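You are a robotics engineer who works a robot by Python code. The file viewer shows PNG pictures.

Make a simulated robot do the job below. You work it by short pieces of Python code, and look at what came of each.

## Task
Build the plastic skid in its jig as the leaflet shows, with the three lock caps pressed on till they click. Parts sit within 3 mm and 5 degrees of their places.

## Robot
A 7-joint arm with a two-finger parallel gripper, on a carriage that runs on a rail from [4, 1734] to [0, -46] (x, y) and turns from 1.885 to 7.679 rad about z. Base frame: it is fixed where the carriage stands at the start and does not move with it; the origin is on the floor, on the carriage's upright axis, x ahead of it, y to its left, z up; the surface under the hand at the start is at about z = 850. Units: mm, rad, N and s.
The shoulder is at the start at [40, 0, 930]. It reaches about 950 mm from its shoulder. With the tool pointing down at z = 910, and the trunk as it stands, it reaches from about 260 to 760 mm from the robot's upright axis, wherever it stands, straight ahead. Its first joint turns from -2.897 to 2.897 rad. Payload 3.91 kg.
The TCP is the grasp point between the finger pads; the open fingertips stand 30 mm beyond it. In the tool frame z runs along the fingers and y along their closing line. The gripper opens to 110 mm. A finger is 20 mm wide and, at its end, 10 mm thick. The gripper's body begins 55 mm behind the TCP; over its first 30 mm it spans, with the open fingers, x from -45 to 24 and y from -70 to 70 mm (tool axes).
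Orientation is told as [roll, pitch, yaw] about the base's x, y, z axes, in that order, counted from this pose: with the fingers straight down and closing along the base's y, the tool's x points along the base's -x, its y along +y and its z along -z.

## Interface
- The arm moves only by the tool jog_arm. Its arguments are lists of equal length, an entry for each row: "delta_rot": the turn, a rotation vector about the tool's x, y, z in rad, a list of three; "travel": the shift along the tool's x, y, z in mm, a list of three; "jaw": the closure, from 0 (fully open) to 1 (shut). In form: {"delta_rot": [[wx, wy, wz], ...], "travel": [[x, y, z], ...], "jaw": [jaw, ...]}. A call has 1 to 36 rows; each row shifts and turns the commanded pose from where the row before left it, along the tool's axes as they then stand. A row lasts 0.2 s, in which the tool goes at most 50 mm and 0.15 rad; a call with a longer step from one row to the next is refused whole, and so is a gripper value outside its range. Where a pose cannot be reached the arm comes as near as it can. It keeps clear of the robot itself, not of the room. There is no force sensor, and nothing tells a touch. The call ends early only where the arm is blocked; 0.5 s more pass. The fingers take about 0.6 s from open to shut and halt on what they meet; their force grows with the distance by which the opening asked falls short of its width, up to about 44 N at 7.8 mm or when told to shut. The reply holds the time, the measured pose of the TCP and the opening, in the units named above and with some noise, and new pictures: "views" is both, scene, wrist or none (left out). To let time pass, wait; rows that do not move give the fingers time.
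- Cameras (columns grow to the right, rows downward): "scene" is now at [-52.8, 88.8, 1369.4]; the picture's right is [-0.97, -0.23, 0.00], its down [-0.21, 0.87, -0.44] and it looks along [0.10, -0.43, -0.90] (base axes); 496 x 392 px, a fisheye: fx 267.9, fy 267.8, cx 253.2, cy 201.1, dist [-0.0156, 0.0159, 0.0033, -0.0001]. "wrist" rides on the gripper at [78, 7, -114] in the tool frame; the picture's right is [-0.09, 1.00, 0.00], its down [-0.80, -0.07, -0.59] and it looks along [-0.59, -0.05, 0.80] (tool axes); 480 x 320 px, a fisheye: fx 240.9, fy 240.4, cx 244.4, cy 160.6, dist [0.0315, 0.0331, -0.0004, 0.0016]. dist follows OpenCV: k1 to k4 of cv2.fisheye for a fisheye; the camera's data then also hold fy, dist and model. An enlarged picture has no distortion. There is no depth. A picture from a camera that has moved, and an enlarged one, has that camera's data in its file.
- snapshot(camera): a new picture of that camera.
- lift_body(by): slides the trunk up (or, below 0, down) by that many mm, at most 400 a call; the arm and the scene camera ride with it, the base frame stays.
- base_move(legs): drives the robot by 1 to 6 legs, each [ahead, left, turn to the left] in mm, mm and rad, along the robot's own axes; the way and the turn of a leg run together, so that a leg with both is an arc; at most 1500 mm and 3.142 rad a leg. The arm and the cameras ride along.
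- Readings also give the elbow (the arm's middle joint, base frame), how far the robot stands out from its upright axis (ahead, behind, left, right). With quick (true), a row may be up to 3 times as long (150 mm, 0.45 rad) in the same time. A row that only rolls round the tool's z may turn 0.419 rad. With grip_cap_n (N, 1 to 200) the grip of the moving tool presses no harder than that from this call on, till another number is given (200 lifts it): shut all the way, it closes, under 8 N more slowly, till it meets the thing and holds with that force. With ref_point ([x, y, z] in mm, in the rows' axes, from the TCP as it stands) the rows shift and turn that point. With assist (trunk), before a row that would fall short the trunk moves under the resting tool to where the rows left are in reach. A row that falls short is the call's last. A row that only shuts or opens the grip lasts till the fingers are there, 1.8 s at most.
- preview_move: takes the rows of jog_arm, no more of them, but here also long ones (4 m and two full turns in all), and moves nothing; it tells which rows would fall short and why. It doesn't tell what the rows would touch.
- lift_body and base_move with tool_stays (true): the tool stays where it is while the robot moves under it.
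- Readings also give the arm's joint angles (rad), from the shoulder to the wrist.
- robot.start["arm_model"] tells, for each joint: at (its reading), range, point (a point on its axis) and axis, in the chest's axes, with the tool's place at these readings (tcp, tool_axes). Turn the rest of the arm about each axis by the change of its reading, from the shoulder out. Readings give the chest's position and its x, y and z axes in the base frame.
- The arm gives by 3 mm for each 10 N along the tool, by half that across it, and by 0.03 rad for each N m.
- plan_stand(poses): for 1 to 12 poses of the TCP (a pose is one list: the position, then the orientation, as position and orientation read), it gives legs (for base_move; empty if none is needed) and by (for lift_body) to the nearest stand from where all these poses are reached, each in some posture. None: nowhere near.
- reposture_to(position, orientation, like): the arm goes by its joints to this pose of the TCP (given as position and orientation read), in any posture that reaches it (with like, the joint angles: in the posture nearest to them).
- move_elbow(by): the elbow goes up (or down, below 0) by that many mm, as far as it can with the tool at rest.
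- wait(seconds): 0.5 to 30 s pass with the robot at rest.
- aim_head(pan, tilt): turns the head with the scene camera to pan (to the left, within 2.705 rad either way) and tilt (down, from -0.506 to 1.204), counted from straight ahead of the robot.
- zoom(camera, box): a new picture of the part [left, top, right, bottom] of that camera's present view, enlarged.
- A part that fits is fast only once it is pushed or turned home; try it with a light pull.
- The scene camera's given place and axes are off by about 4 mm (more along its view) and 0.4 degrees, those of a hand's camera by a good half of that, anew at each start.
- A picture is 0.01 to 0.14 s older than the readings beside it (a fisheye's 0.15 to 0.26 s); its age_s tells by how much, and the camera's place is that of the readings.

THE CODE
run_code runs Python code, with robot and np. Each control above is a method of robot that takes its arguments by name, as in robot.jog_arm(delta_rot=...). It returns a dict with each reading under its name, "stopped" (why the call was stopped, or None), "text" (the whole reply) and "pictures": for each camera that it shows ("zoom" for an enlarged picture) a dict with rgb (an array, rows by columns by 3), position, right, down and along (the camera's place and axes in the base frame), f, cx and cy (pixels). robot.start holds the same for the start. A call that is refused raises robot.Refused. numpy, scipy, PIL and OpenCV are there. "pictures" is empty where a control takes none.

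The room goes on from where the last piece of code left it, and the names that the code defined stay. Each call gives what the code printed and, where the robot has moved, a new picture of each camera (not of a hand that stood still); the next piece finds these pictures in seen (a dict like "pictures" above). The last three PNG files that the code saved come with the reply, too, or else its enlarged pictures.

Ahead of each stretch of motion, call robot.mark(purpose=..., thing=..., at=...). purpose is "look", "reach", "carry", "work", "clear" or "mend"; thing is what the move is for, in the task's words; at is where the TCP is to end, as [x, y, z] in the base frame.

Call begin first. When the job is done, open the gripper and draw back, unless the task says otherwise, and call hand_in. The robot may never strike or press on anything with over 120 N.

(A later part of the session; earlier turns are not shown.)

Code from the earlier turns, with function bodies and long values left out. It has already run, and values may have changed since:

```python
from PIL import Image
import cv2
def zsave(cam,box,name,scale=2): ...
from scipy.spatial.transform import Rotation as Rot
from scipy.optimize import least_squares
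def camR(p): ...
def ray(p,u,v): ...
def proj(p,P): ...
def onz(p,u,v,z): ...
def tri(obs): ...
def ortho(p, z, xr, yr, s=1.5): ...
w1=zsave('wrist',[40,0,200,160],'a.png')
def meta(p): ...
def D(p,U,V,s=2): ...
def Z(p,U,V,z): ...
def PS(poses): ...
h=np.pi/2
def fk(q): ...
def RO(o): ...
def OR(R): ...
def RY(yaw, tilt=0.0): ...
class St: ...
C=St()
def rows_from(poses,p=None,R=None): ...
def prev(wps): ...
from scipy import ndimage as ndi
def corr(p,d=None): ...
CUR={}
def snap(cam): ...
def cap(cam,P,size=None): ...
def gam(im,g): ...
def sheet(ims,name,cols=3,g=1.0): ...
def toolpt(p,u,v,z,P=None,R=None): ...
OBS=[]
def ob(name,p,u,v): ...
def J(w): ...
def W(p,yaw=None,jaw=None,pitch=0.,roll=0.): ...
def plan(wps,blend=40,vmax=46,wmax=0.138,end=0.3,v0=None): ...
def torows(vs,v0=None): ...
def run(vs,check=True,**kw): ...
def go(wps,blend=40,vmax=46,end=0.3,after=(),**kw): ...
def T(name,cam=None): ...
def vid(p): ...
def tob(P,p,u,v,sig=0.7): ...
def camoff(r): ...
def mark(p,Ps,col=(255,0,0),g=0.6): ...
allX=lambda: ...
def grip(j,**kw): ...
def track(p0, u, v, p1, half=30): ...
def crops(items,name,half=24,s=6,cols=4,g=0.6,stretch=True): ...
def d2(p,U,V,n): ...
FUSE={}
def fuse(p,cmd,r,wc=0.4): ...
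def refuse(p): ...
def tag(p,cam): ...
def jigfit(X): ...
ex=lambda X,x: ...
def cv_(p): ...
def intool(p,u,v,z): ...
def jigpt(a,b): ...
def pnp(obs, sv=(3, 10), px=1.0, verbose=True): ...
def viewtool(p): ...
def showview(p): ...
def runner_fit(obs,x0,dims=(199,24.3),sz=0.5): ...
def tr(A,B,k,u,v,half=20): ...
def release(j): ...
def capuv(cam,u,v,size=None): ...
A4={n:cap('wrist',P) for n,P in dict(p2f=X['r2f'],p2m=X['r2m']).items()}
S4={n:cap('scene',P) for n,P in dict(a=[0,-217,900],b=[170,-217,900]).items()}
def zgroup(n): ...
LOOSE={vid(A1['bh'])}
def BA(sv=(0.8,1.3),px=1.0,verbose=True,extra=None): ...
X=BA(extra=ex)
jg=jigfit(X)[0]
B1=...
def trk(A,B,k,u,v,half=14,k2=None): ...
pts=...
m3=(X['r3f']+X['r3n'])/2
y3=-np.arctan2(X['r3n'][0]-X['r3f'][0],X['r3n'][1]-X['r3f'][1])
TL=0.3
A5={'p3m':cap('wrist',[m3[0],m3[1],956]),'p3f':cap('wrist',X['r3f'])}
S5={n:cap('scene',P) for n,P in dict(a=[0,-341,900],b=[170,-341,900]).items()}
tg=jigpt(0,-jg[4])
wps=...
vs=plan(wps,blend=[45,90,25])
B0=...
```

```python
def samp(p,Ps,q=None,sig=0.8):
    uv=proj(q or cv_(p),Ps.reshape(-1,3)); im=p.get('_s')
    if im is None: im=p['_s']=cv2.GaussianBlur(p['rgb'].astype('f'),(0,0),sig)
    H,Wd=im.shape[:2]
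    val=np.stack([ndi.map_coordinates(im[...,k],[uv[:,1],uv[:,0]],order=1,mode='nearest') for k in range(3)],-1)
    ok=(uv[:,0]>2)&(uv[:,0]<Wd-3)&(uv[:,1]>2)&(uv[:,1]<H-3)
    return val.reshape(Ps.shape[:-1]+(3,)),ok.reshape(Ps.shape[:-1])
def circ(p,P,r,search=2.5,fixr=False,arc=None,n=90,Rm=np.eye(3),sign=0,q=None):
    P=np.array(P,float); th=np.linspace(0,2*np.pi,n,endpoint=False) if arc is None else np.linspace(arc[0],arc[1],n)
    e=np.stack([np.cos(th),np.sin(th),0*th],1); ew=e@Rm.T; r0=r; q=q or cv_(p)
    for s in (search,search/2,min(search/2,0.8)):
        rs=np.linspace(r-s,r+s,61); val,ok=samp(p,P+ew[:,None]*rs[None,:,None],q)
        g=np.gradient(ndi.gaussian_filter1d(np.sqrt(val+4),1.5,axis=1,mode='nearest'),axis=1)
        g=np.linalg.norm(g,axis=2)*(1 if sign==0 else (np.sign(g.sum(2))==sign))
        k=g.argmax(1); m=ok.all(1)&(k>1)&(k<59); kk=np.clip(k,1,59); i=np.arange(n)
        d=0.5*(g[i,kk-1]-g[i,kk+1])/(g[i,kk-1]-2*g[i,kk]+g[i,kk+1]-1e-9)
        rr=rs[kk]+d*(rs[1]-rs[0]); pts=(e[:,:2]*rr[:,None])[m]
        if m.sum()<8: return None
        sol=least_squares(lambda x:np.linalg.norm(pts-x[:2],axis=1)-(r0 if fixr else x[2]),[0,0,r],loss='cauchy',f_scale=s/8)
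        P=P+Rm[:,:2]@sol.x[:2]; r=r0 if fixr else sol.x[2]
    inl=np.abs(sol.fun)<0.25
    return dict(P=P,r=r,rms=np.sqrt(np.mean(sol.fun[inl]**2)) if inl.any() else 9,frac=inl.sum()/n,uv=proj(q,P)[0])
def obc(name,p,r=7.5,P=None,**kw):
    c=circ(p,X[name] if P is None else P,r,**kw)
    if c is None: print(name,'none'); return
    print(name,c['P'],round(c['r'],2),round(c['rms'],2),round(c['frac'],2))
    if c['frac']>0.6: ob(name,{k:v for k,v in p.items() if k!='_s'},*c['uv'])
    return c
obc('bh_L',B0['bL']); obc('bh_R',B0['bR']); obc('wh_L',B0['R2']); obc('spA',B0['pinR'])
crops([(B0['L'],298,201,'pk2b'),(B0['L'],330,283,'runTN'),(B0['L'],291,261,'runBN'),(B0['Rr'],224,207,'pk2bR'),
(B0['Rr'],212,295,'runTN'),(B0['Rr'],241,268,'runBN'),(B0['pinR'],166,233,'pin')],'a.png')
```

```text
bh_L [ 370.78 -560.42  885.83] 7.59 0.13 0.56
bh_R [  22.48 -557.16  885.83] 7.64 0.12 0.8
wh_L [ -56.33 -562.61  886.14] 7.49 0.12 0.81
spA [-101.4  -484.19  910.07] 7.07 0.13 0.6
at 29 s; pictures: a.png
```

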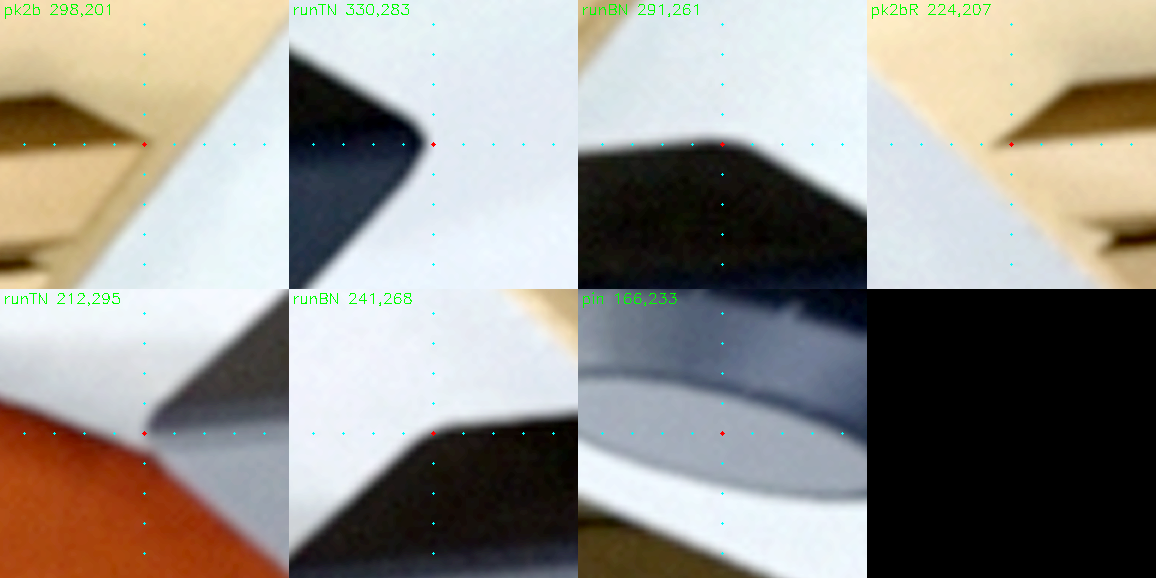

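```python
for n,k in [('bh_L','bL'),('spA','pinR')]:
    c=circ(B0[k],X[n],7.5); ob(n,{a:b for a,b in B0[k].items() if a!='_s'},*c['uv'])
ob('pk2b',B0['L'],298.3,200.3); ob('pk2bR',B0['Rr'],220.3,207.5)
LOOSE.add(vid(B0['L']))
X=BA(extra=ex); jg=jigfit(X)[0]; print(np.round(jg,4).tolist()); showview(B0['L'])
ro=[(B0['L'],330.7,282.7,(1,1,'T')),(B0['L'],292.5,259.7,(1,1,'B')),(B0['Rr'],210.5,295,(-1,1,'T')),(B0['Rr'],240.5,267,(-1,1,'B')),(B0['pinR'],165.5,234,(-1,0,'pin'))]
x=runner_fit(ro,[170,-466,881,0,0,0],sz=5)
print('target',jigpt(0,-jg[4]),jg[2]*1e3)
snap('scene'); S6=cap('scene',[0,-466,920]); Rr_=Rot.from_euler('xyz',x[3:6]).as_matrix()
sheet([mark(S6,np.r_[allX(),x[:3]+np.array([[-174.5,0,96],[-199,24.3,12],[-199,24.3,0],[-199,-24.3,12]])@Rr_.T])],'a.png')
Image.open('a.png').resize((992,992),Image.BICUBIC).save('a.png')
```

```text
wrist [-0.43 -0.5   0.14  0.74  0.85  0.31] sd [0.83 0.84 0.83 1.57 1.56 1.92]
scene [-2.56 -1.95  0.68  0.05  1.8   6.07] sd [1.85 2.01 2.27 2.85 2.13 2.54]
{'Pm': (964.5, 1.0), 'Po': (954.0, 1.0), 'bh': (886.1, 0.8), 'jig': (857.3, 0.8), 'pinm': (956.5, 0.8), 'pino': (946.0, 0.8), 'rim': (864.0, 0.8), 'sp': (910.0, 0.7), 'tab': (855.5, 0.8), 'wh': (886.1, 0.7)}
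rms px 0.56 worst [('tabR', 'wrist', array([ 0.4, -2.8])), ('r2n', 'wrist', array([-1.6,  1. ])), ('r2f', 'wrist', array([0.9, 1.6])), ('pk2a', 'wrist', array([1.6, 0.9]))]
[170.058, -341.4814, -0.0037, 204.6897, 124.5271, 30.49, 213.6529, 163.7481, 225.8791]
true tcp [ 170.03 -466.74  960.02] minus cmd [ 0.42 -0.73  0.02] rot err [-0.25  0.53  1.62]
runner [ 169.68 -468.49  878.92] [-1.06 -2.32  0.59] [198.99  24.3   12.13] res [-0.3 -0.6  0.4  0.7 -0.1 -0.5 -0.1  0.6  0.1 -0.1 -0.4  0.6 -0.1 -0.1 -0. ]
target [ 169.6  -466.01] -3.7143580120376236
at 29 s; pictures: a.png
```

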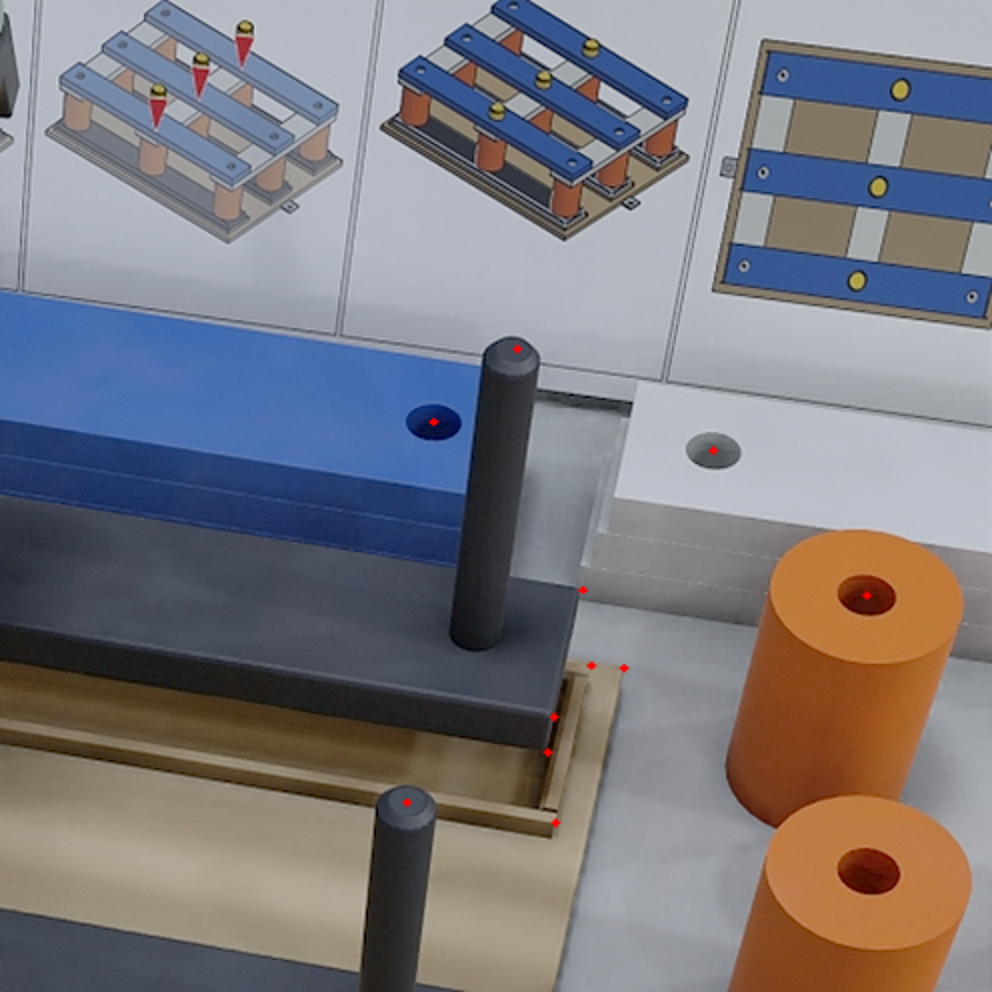

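```python
def runner_fit2(obs,x0):
    def f(x):
        R=Rot.from_euler('xyz',x[3:6]).as_matrix(); res=[]
        L,Wd,t,pt,hh=x[6:11]
        for p,u,v,(sx,sy,k) in obs:
            m=np.array([sx*pt,0,hh]) if k=='pin' else np.array([sx*L,sy*Wd,t if k=='T' else 0])
            res+=list(proj(cv_(p),x[:3]+R@m)[0]-[u,v])
        return res+[(t-12)/0.3,x[3]/0.02,(hh-96)/1,(Wd-24)/1]
    s=least_squares(f,np.r_[x0,198,24,12,174,96]); x=s.x; print('runner',x[:3],x[3:6]*1e3,x[6:],'res',s.fun.round(1)); return x
x=runner_fit2(ro+[D(S6,512,349)+((-1,0,'pin'),),D(S6,551,712)+((-1,1,'T'),),D(S6,545,748)+((-1,1,'B'),),D(S6,578,588)+((-1,-1,'T'),)],[170,-466,881,0,0,0])
for n in ['P0R','P0M','P1R','P1M']: print(n,X[n])
```

```text
runner [ 167.67 -466.78  881.59] [  0.1  -11.57   5.88] [195.78  24.    12.14 170.51  95.35] res [-0.1 -0.3  0.1  0.3 -0.4  0.1  0.2  0.9 -0.  -0.1  0.1 -0.5 -0.3  0.9 -0.6  0.9  0.   0.2  0.5  0.  -0.6 -0. ]
P0R [  -2.77 -217.81  954.  ]
P0M [ 172.05 -218.58  964.5 ]
P1R [  -4.36 -340.36  954.  ]
P1M [ 170.06 -341.01  964.5 ]
at 29 s; pictures: none, as the robot has not moved
```

```python
def triv(obs): return tri([(cv_(p),u,v) for p,u,v in obs])
print('TN',triv([ro[2][:3],D(S6,551,712)])); print('BN',triv([ro[3][:3],D(S6,545,748)])); print('pin',triv([ro[4][:3],D(S6,512,349)]))
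for z in (890,891,892,893,894,895): print(z,onz(cv_(ro[0][0]),*ro[0][1:3],z),onz(cv_(ro[2][0]),*ro[2][1:3],z))
# seated runner 2, right end, from the head camera
crops([(S5['a'],291,361,'TN'),(S5['a'],308,283,'TF'),D(S6,551,712)+('TN',),D(S6,545,748)+('BN',),D(S6,578,588)+('TF',),D(S6,512,349)+('pin',),(S4['a'],304,367,'TN'),(S4['a'],329,259,'TF')],'a.png')
print(onz(cv_(S5['a']),291,361,870),onz(cv_(S5['a']),308,283,870),onz(cv_(S4['a']),304,367,870),onz(cv_(S4['a']),329,259,870))
```

```text
TN (array([ -28.37, -444.1 ,  891.61]), [np.float64(0.24291877270083254), np.float64(0.24291877270087783)])
BN (array([ -28.36, -444.02,  879.41]), [np.float64(0.3819440063046095), np.float64(0.38194400630484704)])
pin (array([  -3.93, -467.74,  974.88]), [np.float64(0.11771674549219754), np.float64(0.11771674549211944)])
890 [ 370.72 -445.07  890.  ] [ -30.22 -444.75  890.  ]
891 [ 369.47 -444.51  891.  ] [ -28.89 -444.19  891.  ]
892 [ 368.22 -443.95  892.  ] [ -27.56 -443.63  892.  ]
893 [ 366.97 -443.39  893.  ] [ -26.23 -443.07  893.  ]
894 [ 365.73 -442.83  894.  ] [ -24.9  -442.52  894.  ]
895 [ 364.48 -442.27  895.  ] [ -23.57 -441.96  895.  ]
[ -29.27 -319.71  870.  ] [ -28.96 -365.24  870.  ] [ -27.41 -193.9   870.  ] [ -27.54 -242.07  870.  ]
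at 29 s; pictures: a.png
```

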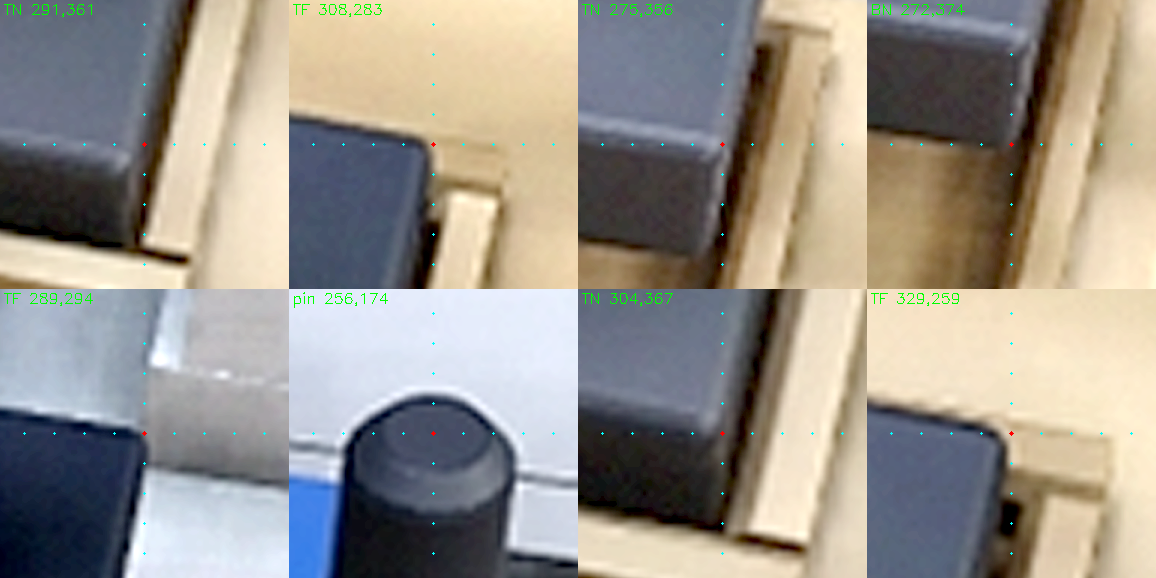

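```python
v=C.v.copy(); a=v.copy(); a[0]-=0.8; a[1]+=2.4; a[2]-=8; a[5]-=0.002
b=a.copy(); b[2]=v[2]-22.3
r=go([a,b],blend=3,vmax=11,end=0.35,after=[1.0])
snap('scene'); snap('wrist'); S6=cap('scene',[0,-466,900]); B1={n:cap('wrist',P) for n,P in dict(L=[365,-450,870],Rr=[-25,-450,870]).items()}
sheet([mark(S6,allX())]+[mark(B1[k],allX()) for k in B1],'a.png')
```

```text
t=30.0 rows=5 pos=[168.2, -462.2, 938.6] err=[-0.6  1.4  0.9] eo(mrad)=[-2.  1. -3.] w=13.9 q=[0.705, 0.199, -0.62, 1.979, 0.051, 0.709, 0.248] stop=None
at 30 s; pictures: scene, wrist, a.png
```

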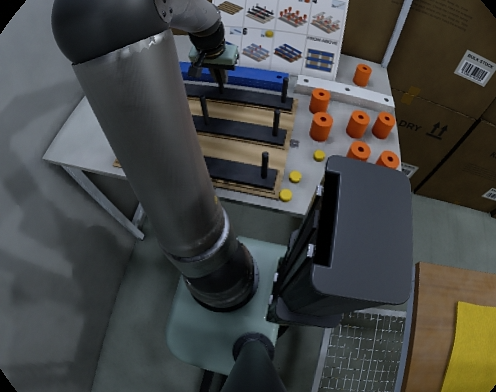

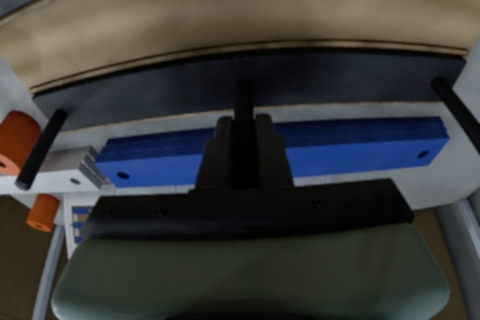

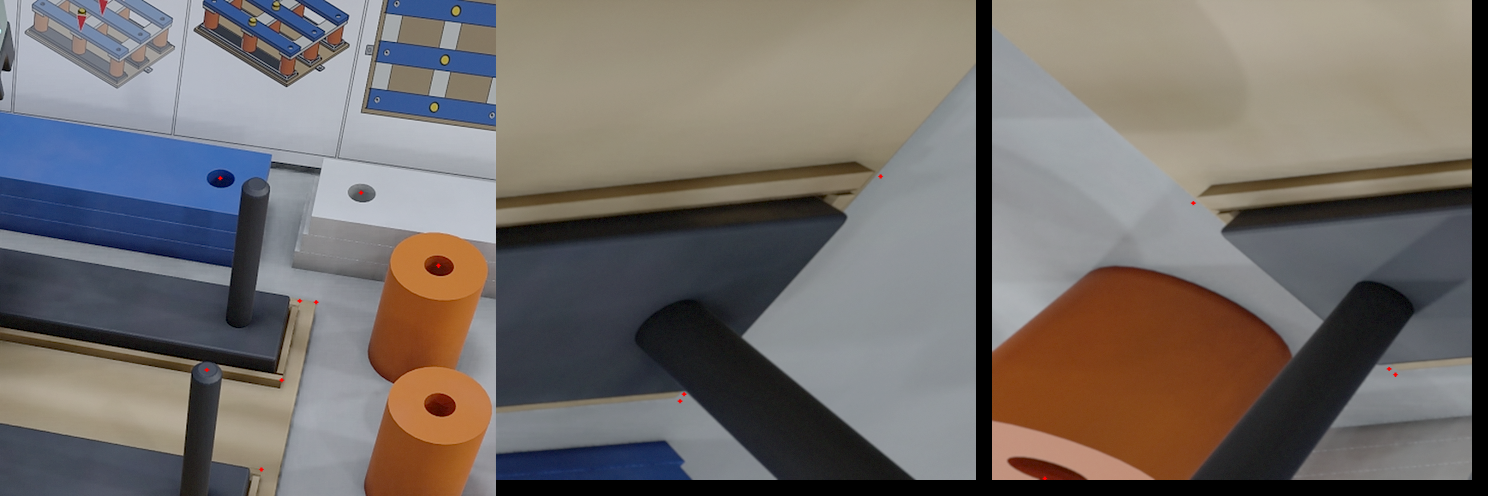

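```python
pts=[('pk2b','L',375,172),('pk2bR','Rr',205,199)]
print([onz(cv_(B1[k]),u,v,864)-X[n] for n,k,u,v in pts], onz(cv_(B1['L']),353,216,870), onz(cv_(B1['Rr']),228,231,870), 'pin',onz(cv_(S6),256,186,954))
im=ortho(CUR['scene'],910,(-420,60),(-760,-120),s=1.6)
im=im.copy()
for xx in range(-400,61,50): cv2.putText(im,str(xx),(int((60-xx)*1.6)-12,12),0,0.4,(0,255,0),1); cv2.line(im,(int((60-xx)*1.6),14),(int((60-xx)*1.6),22),(0,255,0))
for yy in range(-750,-120,50): cv2.putText(im,str(yy),(2,int((yy+760)*1.6)+4),0,0.4,(0,255,0),1)
Image.fromarray(im).save('a.png')
```

```text
[array([-3.07,  1.15,  0.05]), array([2.13, 0.83, 0.05])] [ 368.13 -441.91  870.  ] [ -28.61 -439.66  870.  ] pin [  -5.47 -464.    954.  ]
at 30 s; pictures: a.png
```

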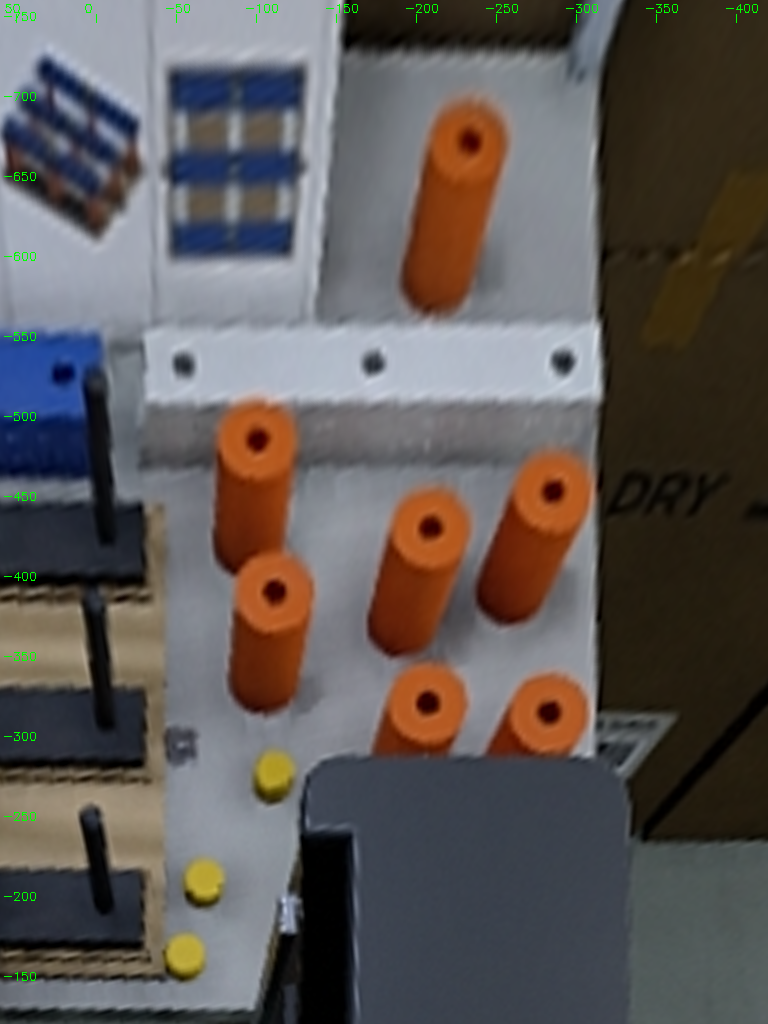

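```python
def prevv(wps):
    vs=[np.where(np.isnan(w),C.v,w) for w in wps]
    try: return robot.preview_move(**torows(vs))['text'][:260]
    except Exception as e: return 'ERR '+str(e)
up=W([170,-440,1040],yaw=-h)
for n,P,yw in [('D',[-286,-452],-h),('F',[-284,-314],-h),('G',[-234,-671],-h),('H',[-190,-210],-h),('I',[-285,-210],-h),('I',[-285,-210],-2.4),('cap',[-58,-186],-h)]:
    print(n,prevv([up,W([-100,-400,1040],yaw=yw),W([P[0],P[1],1000],yaw=yw),W([P[0],P[1],905 if n!='cap' else 885],yaw=yw)]))
for P in [(-3,-217),(171,-217),(345,-218),(345,-467)]:
    print(P,prevv([up,W([P[0],P[1],1030],yaw=-h),W([P[0],P[1],925],yaw=-h)]))
print(C.last['text'])
```

```text
D every row is in reach
F every row is in reach
G would fall short: row 3, 4 (row 3: the arm is stretched; short by 38.0 mm and 0.0 rad; the last pose is in reach with the trunk moved by 50.0 mm; with assist the robot looks for a place from which the rows are in reach)
H every row is in reach
I every row is in reach
I every row is in reach
cap would fall short: row 4 (row 4: joint 4 at its end (1 is at the shoulder); short by 26.0 mm and 0.0 rad; the last pose is in reach with the trunk moved by -50.0 mm; with assist the robot looks for a place from which the rows are in reach)
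(-3, -217) every row is in reach
(171, -217) every row is in reach
(345, -218) every row is in reach
(345, -467) every row is in reach
clock: 30.0
position: [168.2, -462.2, 938.6]
orientation: [-0.001, -0.302, -1.58]
gripper_width: 13.9
joint angles: [0.705, 0.199, -0.62, 1.979, 0.051, 0.709, 0.248]
elbow: [108.4, -85.1, 1296.2]
joints allow a turn about the tool's z of: [3.665, -3.316]
trunk travel left (down, up): [-375.0, 215.0]
robot x, y, heading: [2.1, -0.9, 0.0]
stands out: [225.0, 209.0, 1944.0, 489.0]
chest position: [1.0, -0.7, 930.2]
chest axes: [[1.0, 0.0, 0.0], [0.0, 1.0, 0.0], [0.0, 0.0, 1.0]]
head pan, tilt: [-1.335, 1.11]
at 30 s; pictures: scene, wrist
```

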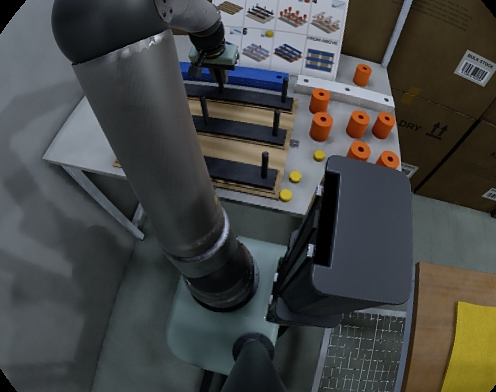

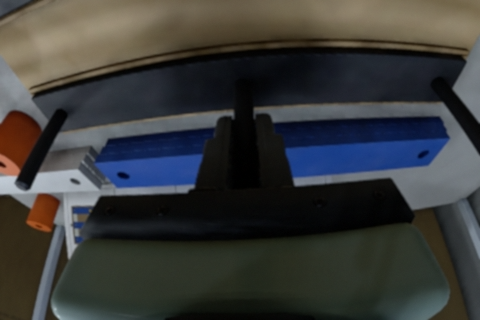

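```python
z1t=tag(robot.zoom(camera='scene',box=[185,0,360,100])['pictures']['zoom'],'scene')
zh=capuv('scene',212,50)
Image.fromarray(gam(z1t['rgb'],.7)).resize((992,992),Image.BICUBIC).save('a.png'); Image.fromarray(gam(zh['rgb'],.5)).resize((992,992),Image.BICUBIC).save('b.png')
SP=dict(A=[-102,-484],B=[-112,-389],C=[-209,-430],D=[-286,-452],E=[-208,-320],F=[-284,-314],G=[-234,-671])
for n,P in SP.items():
    p=cap('scene',P+[910]); c=circ(p,P+[910],7.2,search=3); c2=circ(p,c['P'],24,search=1.5)
    print(n,c['P'],round(c['r'],2),round(c['frac'],2),c2['P'],round(c2['r'],2),round(c2['frac'],2))
    ob('sp'+n,{a:b for a,b in p.items() if a!='_s'},*c['uv'])
p=cap('scene',[0,-466,900]); ob('P2R',p,256,186)
```

```text
A [-102.12 -484.29  910.  ] 7.2 0.73 [-102.04 -484.01  910.  ] 24.82 0.59
B [-112.89 -388.8   910.  ] 7.3 0.84 [-112.7  -388.56  910.  ] 24.87 0.74
C [-210.23 -429.1   910.  ] 7.29 0.76 [-210.17 -428.74  910.  ] 24.65 0.72
D [-286.91 -451.57  910.  ] 7.15 0.71 [-286.68 -451.29  910.  ] 24.71 0.68
E [-208.57 -319.57  910.  ] 7.36 0.87 [-208.47 -319.31  910.  ] 24.73 0.83
F [-284.24 -313.78  910.  ] 7.29 0.87 [-284.08 -313.38  910.  ] 24.8 0.72
G [-234.24 -670.03  910.  ] 7.09 0.59 [-233.86 -669.42  910.  ] 24.46 0.56
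at 30 s; pictures: a.png, b.png
```

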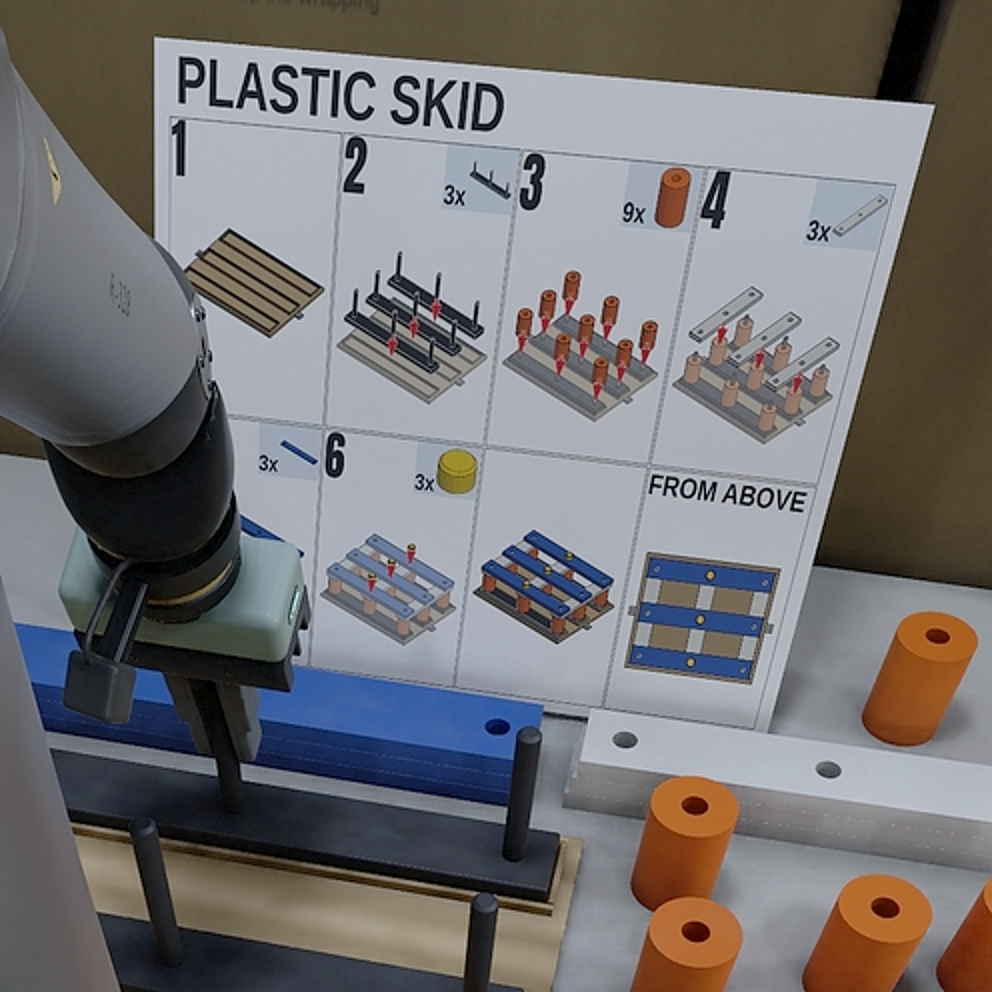

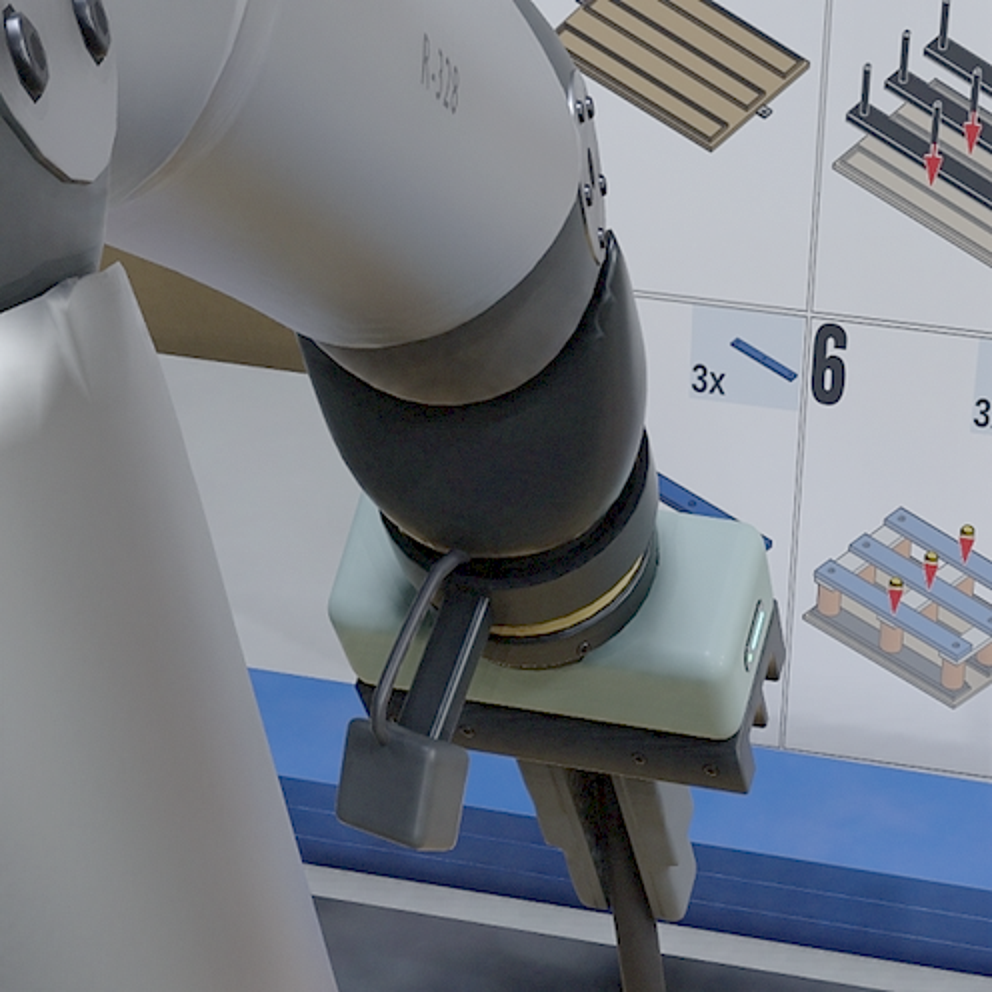

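```python
q=cv_(z1t)
def rr(U,V): return ray(q,U/2-.25,V/2-.25)
o=q['position']
bl=onz(q,575/2,716/2,851); print('bottom edge pt',bl)
# rectangle: unknown bottom y, lean, yaw, xL, xR, H
def f(x):
    yb,lean,yw,xL,xR,H=x; Rz=Rot.from_euler('z',yw).as_matrix(); up_=np.array([0,-np.sin(lean),np.cos(lean)])
    Pt=lambda a,b: np.array([0,yb,851])+Rz@(np.array([a,0,0])+b*up_)
    res=list(proj(q,Pt(xL,H))[0]-[155/2,38/2])+list(proj(q,Pt(xR,H))[0]-[935/2,104/2])
    def ln(A,B,uv):
        a,b=proj(q,[A,B]); d=(b-a)/np.linalg.norm(b-a); w=np.array(uv)/2-a; return d[0]*w[1]-d[1]*w[0]
    res+=[ln(Pt(xL,0),Pt(xL,H),(154,250)),ln(Pt(xR,0),Pt(xR,H),(770,730)),ln(Pt(xL,0),Pt(xR,0),(575,713))]
    w=corr(tag(w1,'wrist')); res+=list((proj(w,Pt(xL,0))[0]-[143/2,177/2])/3)
    return res
FUSE[tuple(np.round(w1['position'],1))]
s=least_squares(f,[-640,0.2,0,283,-155,300]); print(s.x,s.fun); LEAF=s.x
# hand outline in tool axes
P_,R_=C.v[:3],RO(C.v[3:6]); qh=cv_(zh)
def toolplane(p,U,V,ax,val):
    o=R_.T@(p['position']-P_); d=R_.T@ray(p,U/2,V/2); return o+d*(val-o[ax])/d[ax]
for n,U,V in [('rail low R',748,792),('rail low L',372,735),('green low R',735,738),('green top R',720,680),('green top L',330,605)]: print(n,toolplane(qh,U,V,0,24),toolplane(qh,U,V,0,32))
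```

```text
bottom edge pt [ -21.42 -624.94  851.  ]
[-626.26    0.53    0.03  271.99 -149.99  301.42] [-0.46  0.38 -0.06 -0.38 -0.59 -0.11 -0.54 -0.47  0.45]
rail low R [ 24.   -55.67 -60.59] [ 32.   -59.25 -71.62]
rail low L [ 24.    55.27 -59.5 ] [ 32.    49.31 -70.55]
green low R [ 24.   -55.15 -81.43] [ 32.   -58.74 -92.01]
green top R [  24.    -54.34 -102.17] [  32.    -57.95 -112.3 ]
green top L [  24.     50.48 -107.75] [  32.     44.63 -117.77]
at 30 s; pictures: none, as the robot has not moved
```

```python
X=BA(extra=ex,verbose=False)
robot.mark(purpose='clear',thing='third black runner',at=[169,-455,1020])
release(J(40))
P=X['spB']; robot.mark(purpose='reach',thing='orange spacer 1',at=[P[0],P[1],907])
r=go([W([169,-458,1025],pitch=-0.2),W([P[0],P[1],1020],yaw=-h,jaw=J(68)),W([P[0],P[1],907])],blend=[35,40],after=[J(68)])
snap('wrist'); snap('scene')
G0=cap('wrist',P,size=130); c=circ(G0,P,7.3); c2=circ(G0,P,24.7,arc=(0.3,2.8)); print(c,c2); print(intool(G0,*c['uv'],-3))
sheet([mark(G0,allX())],'a.png')
```

```text
t=30.6 rows=1 pos=[168.9, -463.3, 937.6] err=[ 0.1  0.3 -0.1] eo(mrad)=[-2.  1. -3.] w=39.6 q=[0.705, 0.201, -0.62, 1.981, 0.052, 0.707, 0.248] stop=None
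t=33.4 rows=13 pos=[-113.4, -386.6, 909.2] err=[-0.4  1.9  2.2] eo(mrad)=[-0. -1. -1.] w=67.7 q=[1.176, 0.265, -0.883, 2.028, 0.251, 0.958, -0.614] stop=None
{'P': array([-113.24, -385.45,  910.04]), 'r': np.float64(7.150931122134755), 'rms': np.float64(0.04247108387089919), 'frac': np.float64(1.0), 'uv': array([235.02, 225.87])} {'P': array([-113.18, -385.46,  910.04]), 'r': np.float64(23.56209636801641), 'rms': np.float64(0.050149050642921945), 'frac': np.float64(0.8444444444444444), 'uv': array([235.43, 225.93])}
[ 3.41 -0.01 -3.  ]
at 33 s; pictures: scene, wrist, a.png
```

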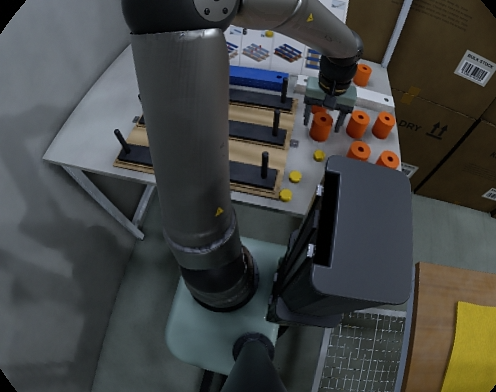

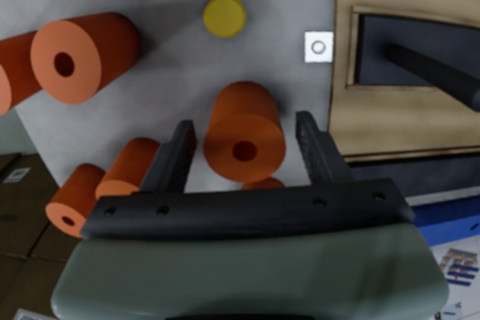

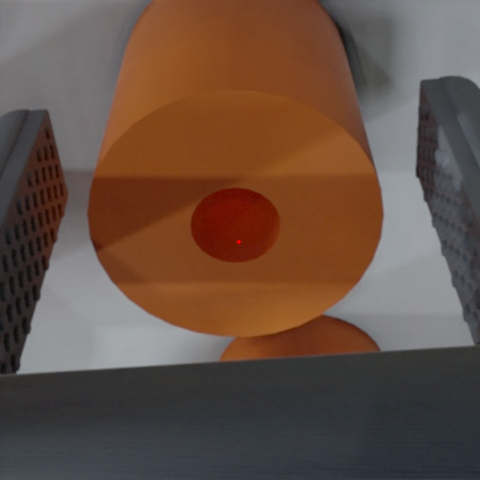

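```python
def lite(p): return {a:b for a,b in p.items() if a not in('_s','rgb')}
X['P0L']=2*X['P0M']-X['P0R']; X['P0L'][2]=954; X['P1L']=2*X['P1M']-X['P1R']; X['P1L'][2]=954; X['P2M']=np.array([169.2,-465,964.5]); X['P2L']=np.array([343.6,-466,954])
V={n:cap('wrist',X[n]) for n in ['spE','tabR','pk1aR','spD','spB']}; V['P1R']=capuv('wrist',450,80)
Sx={n:cap('scene',X[n]) for n in ['P0L','P1L','P2R']}
sheet([mark(V[k],allX()) for k in V]+[mark(Sx[k],allX()) for k in Sx],'a.png')
print(A4['p2m']['f'])
```

```text
1403.1
at 33 s; pictures: a.png
```

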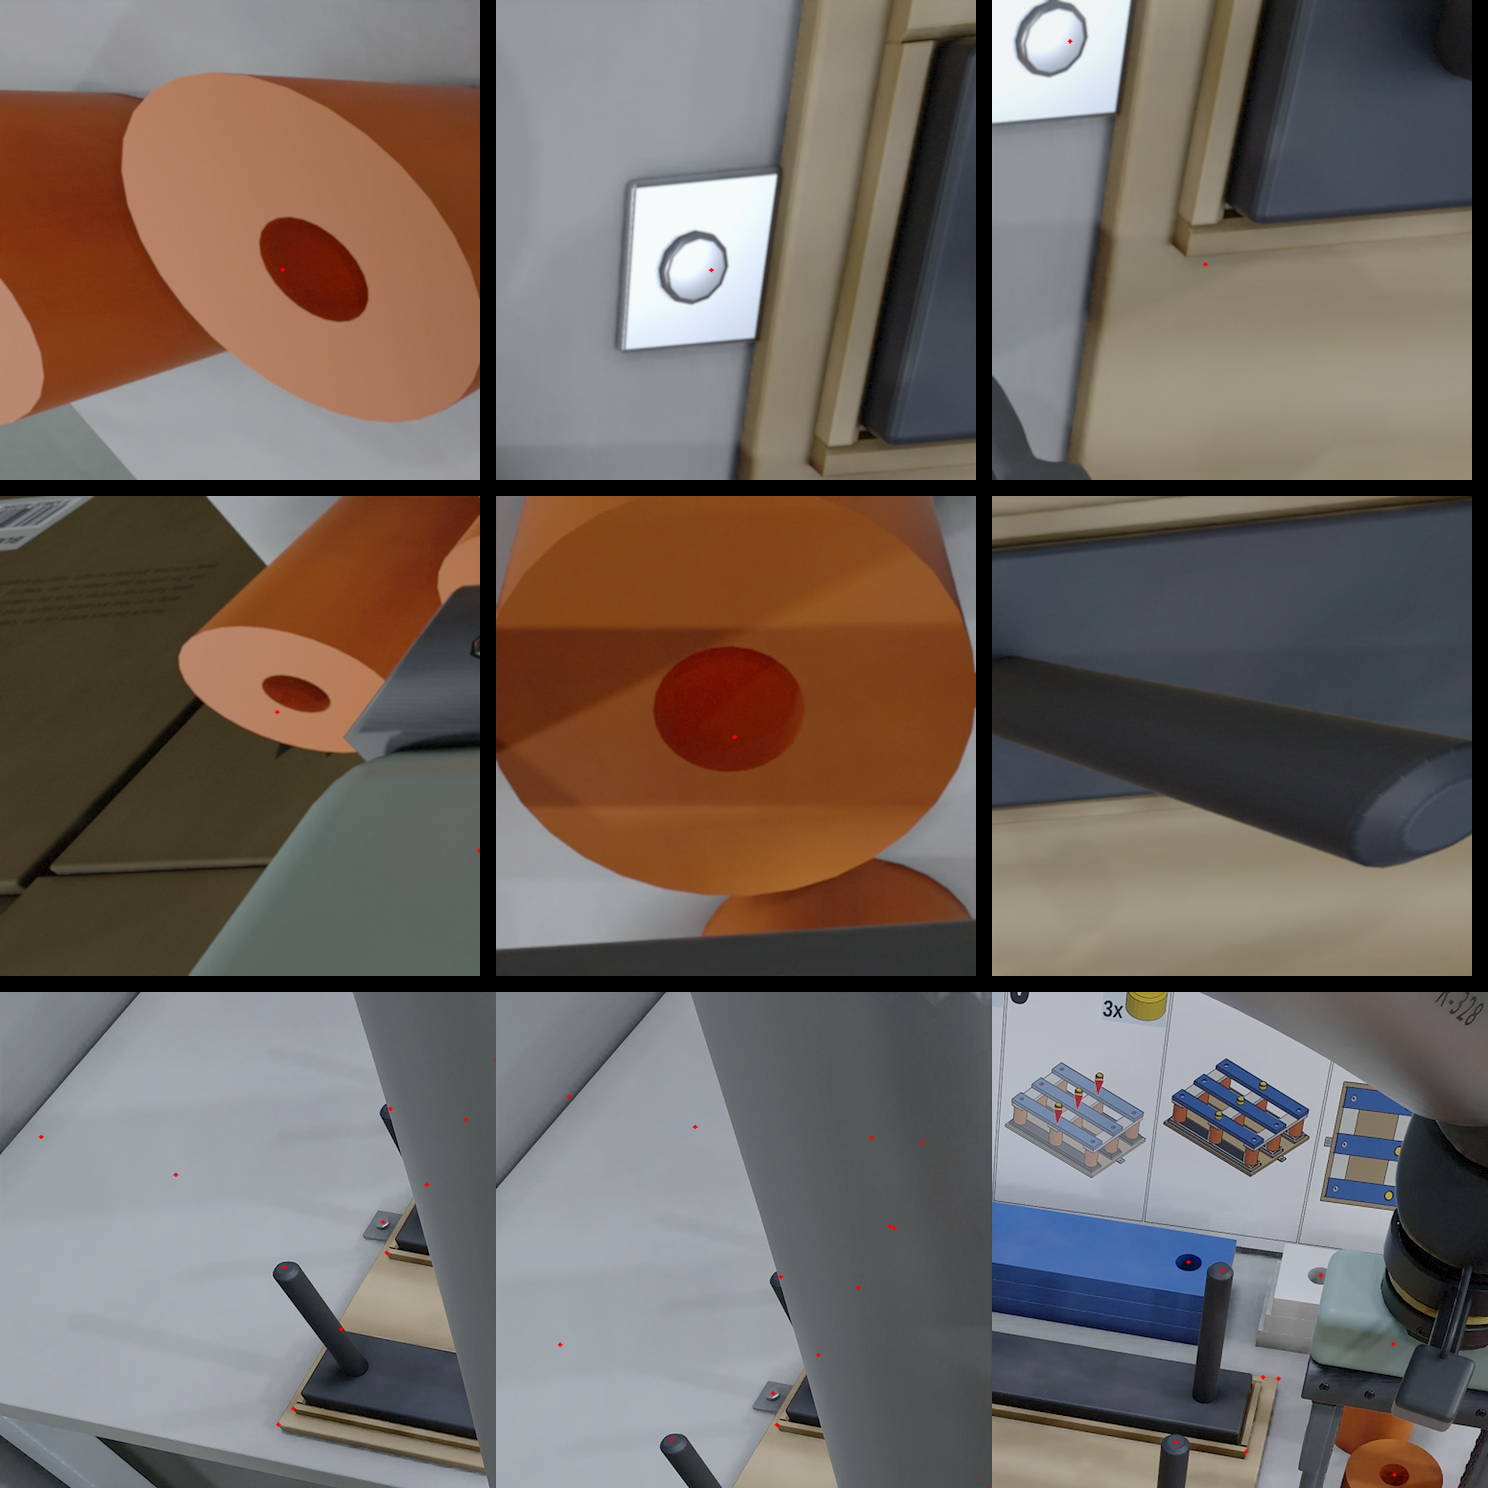

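```python
cE=circ(V['spE'],X['spE']+[3,0,0],7.2,search=4); cD=circ(V['spD'],onz(cv_(V['spD']),296,197,910),7.2); cB=circ(V['spB'],c['P'],7.2)
print(cE,cD,cB)
pnp([(V['spE'],*cE['uv'],X['spE']),(V['spD'],*cD['uv'],X['spD']),(V['spB'],*cB['uv'],X['spB']),(V['tabR'],197,267,X['tabR']),(V['pk1aR'],195,255,X['pk1aR'])],sv=(4,3),px=1.5)
print(circ(G0,X['spB'],24,arc=(0.3,2.8)),circ(G0,X['spB'],7.2))
crops([(Sx['P0L'],285,276,'P0L'),(Sx['P2R'],227,278,'P2R'),(Sx['P2R'],184,451,'P1R')],'a.png',g=0.5)
```

```text
{'P': array([-203.91, -320.  ,  910.04]), 'r': np.float64(7.093230486077335), 'rms': np.float64(0.045759240105507415), 'frac': np.float64(1.0), 'uv': array([314.54, 271.11])} {'P': array([-278.14, -445.2 ,  910.  ]), 'r': np.float64(6.894235009163828), 'rms': np.float64(0.11999528571544768), 'frac': np.float64(0.8888888888888888), 'uv': array([296.18, 197.88])} {'P': array([-113.25, -385.45,  910.04]), 'r': np.float64(7.187992524855037), 'rms': np.float64(0.023862976652303355), 'frac': np.float64(1.0), 'uv': array([232.5 , 214.65])}
res [-1.  -0.3  0.6  0.1  0.4 -0.6  1.1  1.  -1.1  0.2]
true tcp [-112.6  -387.16  914.2 ] minus cmd [0.36 1.35 7.2 ] rot err [ 0.15  0.79 -4.76]
{'P': array([-112.95, -388.62,  910.04]), 'r': np.float64(24.81680482529292), 'rms': np.float64(0.05835117658559867), 'frac': np.float64(0.8555555555555555), 'uv': array([235.44, 225.9 ])} {'P': array([-113.02, -388.61,  910.04]), 'r': np.float64(7.528397614307863), 'rms': np.float64(0.04585396465197431), 'frac': np.float64(1.0), 'uv': array([235.01, 225.85])}
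at 33 s; pictures: a.png
```

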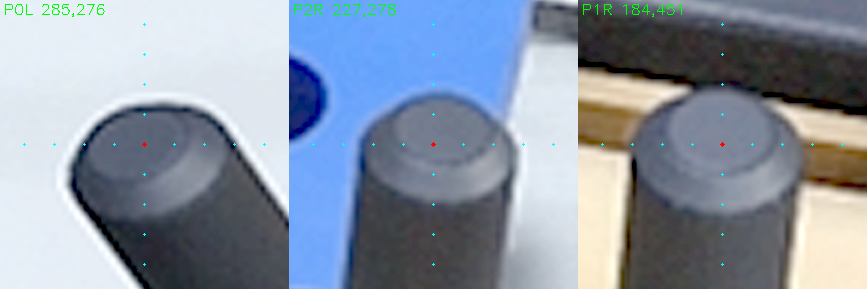

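```python
OBS[:]=[o for o in OBS if o[0]!='P2R']
ob('P0L',Sx['P0L'],283.5,276); ob('P2R',Sx['P2R'],228.2,275.8); ob('P1R',Sx['P2R'],183.8,448.3)
def toolpic(p):
    # the same picture with its camera given in tool axes (mount calibration included)
    q=dict(p); R=p['raw']['R']; c=corr(p)
    q['position']=R.T@(c['position']-p['raw']['tcp'])
    for k in('right','down','along'): q[k]=R.T@c[k]
    return q
def inhand_sp(z0=-3,Rm=np.eye(3),x0=0):
    snap('wrist'); G=capuv('wrist',245,150,size=110); q=toolpic(G)
    c=circ(G,[x0,0,z0],7.5,search=4,q=q,Rm=Rm); c=circ(G,c['P'],7.5,search=1.5,q=q,Rm=Rm)
    k=c['r']/7.5
    c2=circ(G,c['P'],24.8*k,search=1.2,q=q,Rm=Rm)
    o=q['position']; P=o+(c2['P']-o)*24.8/c2['r']; P1=o+(c['P']-o)*24.8/c2['r']
    print('in hand top',P,P1,'hole r',round(c['r']*24.8/c2['r'],2),'frac',round(c['frac'],2),round(c2['frac'],2))
    return P1,G
r=grip(1.0)
Ph,G=inhand_sp()
V={n:cap('wrist',X[n]) for n in ['spE','tabR','pk1aR','spD']}
cE=circ(V['spE'],X['spE'],7.5,search=4); cD=circ(V['spD'],X['spD'],7.5,search=4)
sheet([G]+[mark(V[k],allX()) for k in V],'a.png')
```

```text
t=34.3 rows=1 pos=[-113.4, -386.6, 909.2] err=[-0.4  1.9  2.2] eo(mrad)=[-2. -1. -1.] w=47.8 q=[1.176, 0.265, -0.883, 2.028, 0.251, 0.958, -0.614] stop=None
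in hand top [-1.06 -0.04 -0.57] [-1.12 -0.06 -0.57] hole r 7.6 frac 1.0 0.79
at 34 s; pictures: scene, wrist, a.png
```

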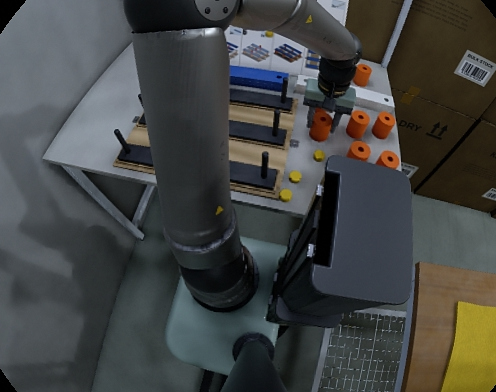

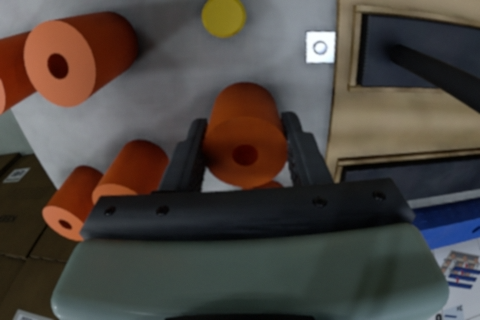

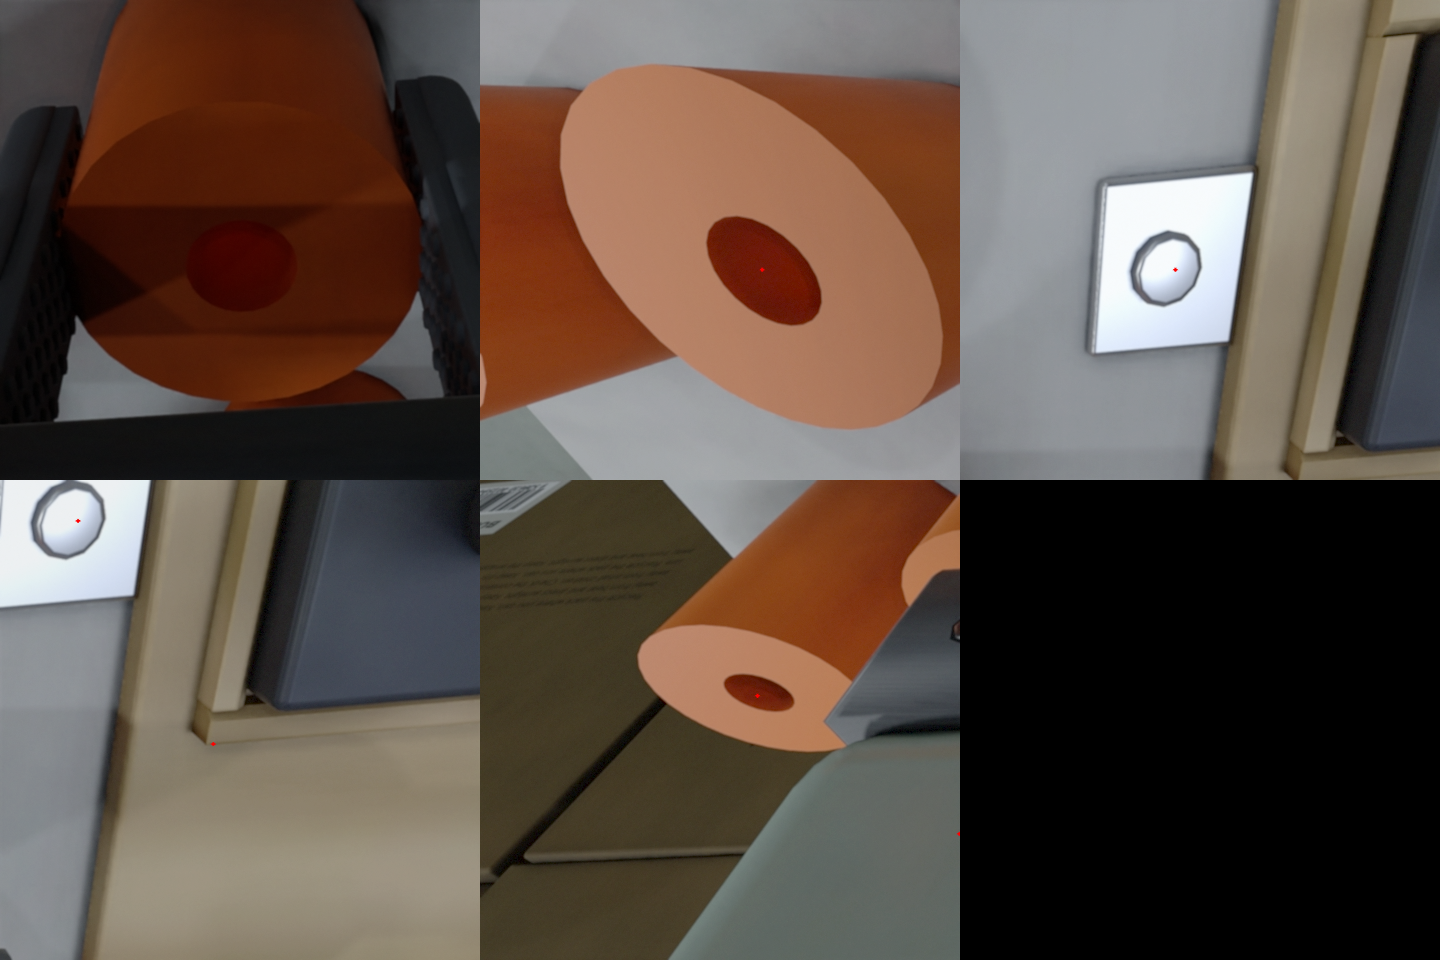

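```python
for n,p,uv in [('spE',V['spE'],cE['uv']),('spD',V['spD'],cD['uv']),('tabR',V['tabR'],(206,268)),('pk1aR',V['pk1aR'],(206.5,264))]: ob(n,lite(p),*uv)
# spA was entered under the same name from both cameras; drop stale start values
for n in ['P2R','P0L']: X.pop(n,None)
X=BA(extra=ex); showview(V['spE'])
def pinmap():
    M={}
    for k in '012':
        for s in 'RML':
            if 'P'+k+s in X: M[k+s]=X['P'+k+s].copy()
    return M
print(pinmap())
def over(pin,Ph,yaw=-h,pitch=0.):
    R=RO([0,pitch,yaw]); d=R@Ph
    return pin[:2]-d[:2], d[2]      # TCP xy, and top of the spacer above the TCP
t,dz=over(X['P0R'],Ph); print(t,dz)
p0=C.v[:3].copy()
robot.mark(purpose='carry',thing='orange spacer 1',at=[t[0],t[1],930])
r=go([W([p0[0],p0[1],1000]),W([p0[0]+35,p0[1]+55,1045]),W([t[0],t[1],1048]),W([t[0],t[1],1024])],blend=[40,40,18],after=[1,1,1])
snap('wrist')
H0={n:cap('wrist',P) for n,P in dict(P0M=X['P0M'],base=[-3,-217,870],jigNR=X['jigNR']).items()}
H0['H']=capuv('wrist',95,130,size=110); H0['I']=capuv('wrist',50,140,size=110)
sheet([mark(H0[k],allX()) for k in H0],'a.png')
```

```text
wrist [-0.42 -0.49 -0.25  0.65  0.42  0.44] sd [0.75 0.82 0.74 1.51 1.41 1.67]
scene [-2.   -1.58  0.48  0.27  1.55  6.33] sd [1.49 1.72 1.98 2.6  1.95 2.23]
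{'Pm': (964.5, 1.0), 'Po': (954.0, 1.0), 'bh': (886.1, 0.8), 'jig': (857.3, 0.8), 'pinm': (956.6, 0.8), 'pino': (946.1, 0.8), 'rim': (864.0, 0.7), 'sp': (910.0, 0.7), 'tab': (855.4, 0.8), 'wh': (886.1, 0.7)}
rms px 0.55 worst [('tabR', 'wrist', array([ 0.2, -3.2])), ('r2n', 'wrist', array([-1.7,  1. ])), ('r2f', 'wrist', array([0.9, 1.6])), ('r1f', 'wrist', array([-1.8,  0.1]))]
true tcp [-112.9  -388.09  908.61] minus cmd [0.06 0.43 1.61] rot err [-1.3   0.13 -1.94]
{'0R': array([  -3.36, -217.59,  954.  ]), '0M': array([ 171.58, -218.43,  964.5 ]), '0L': array([ 346.11, -218.19,  954.  ]), '1R': array([  -4.88, -340.67,  954.  ]), '1M': array([ 169.69, -341.38,  964.5 ]), '2R': array([  -4.84, -464.57,  954.  ])}
[  -3.3  -216.48] 0.5673082803373859
t=37.4 rows=12 pos=[-2.9, -215.0, 1024.4] err=[0.4 1.5 0.4] eo(mrad)=[-0. -1. -1.] w=47.8 q=[1.435, -0.487, -0.216, 2.302, -0.105, 1.318, -0.028] stop=None
at 37 s; pictures: scene, wrist, a.png
```

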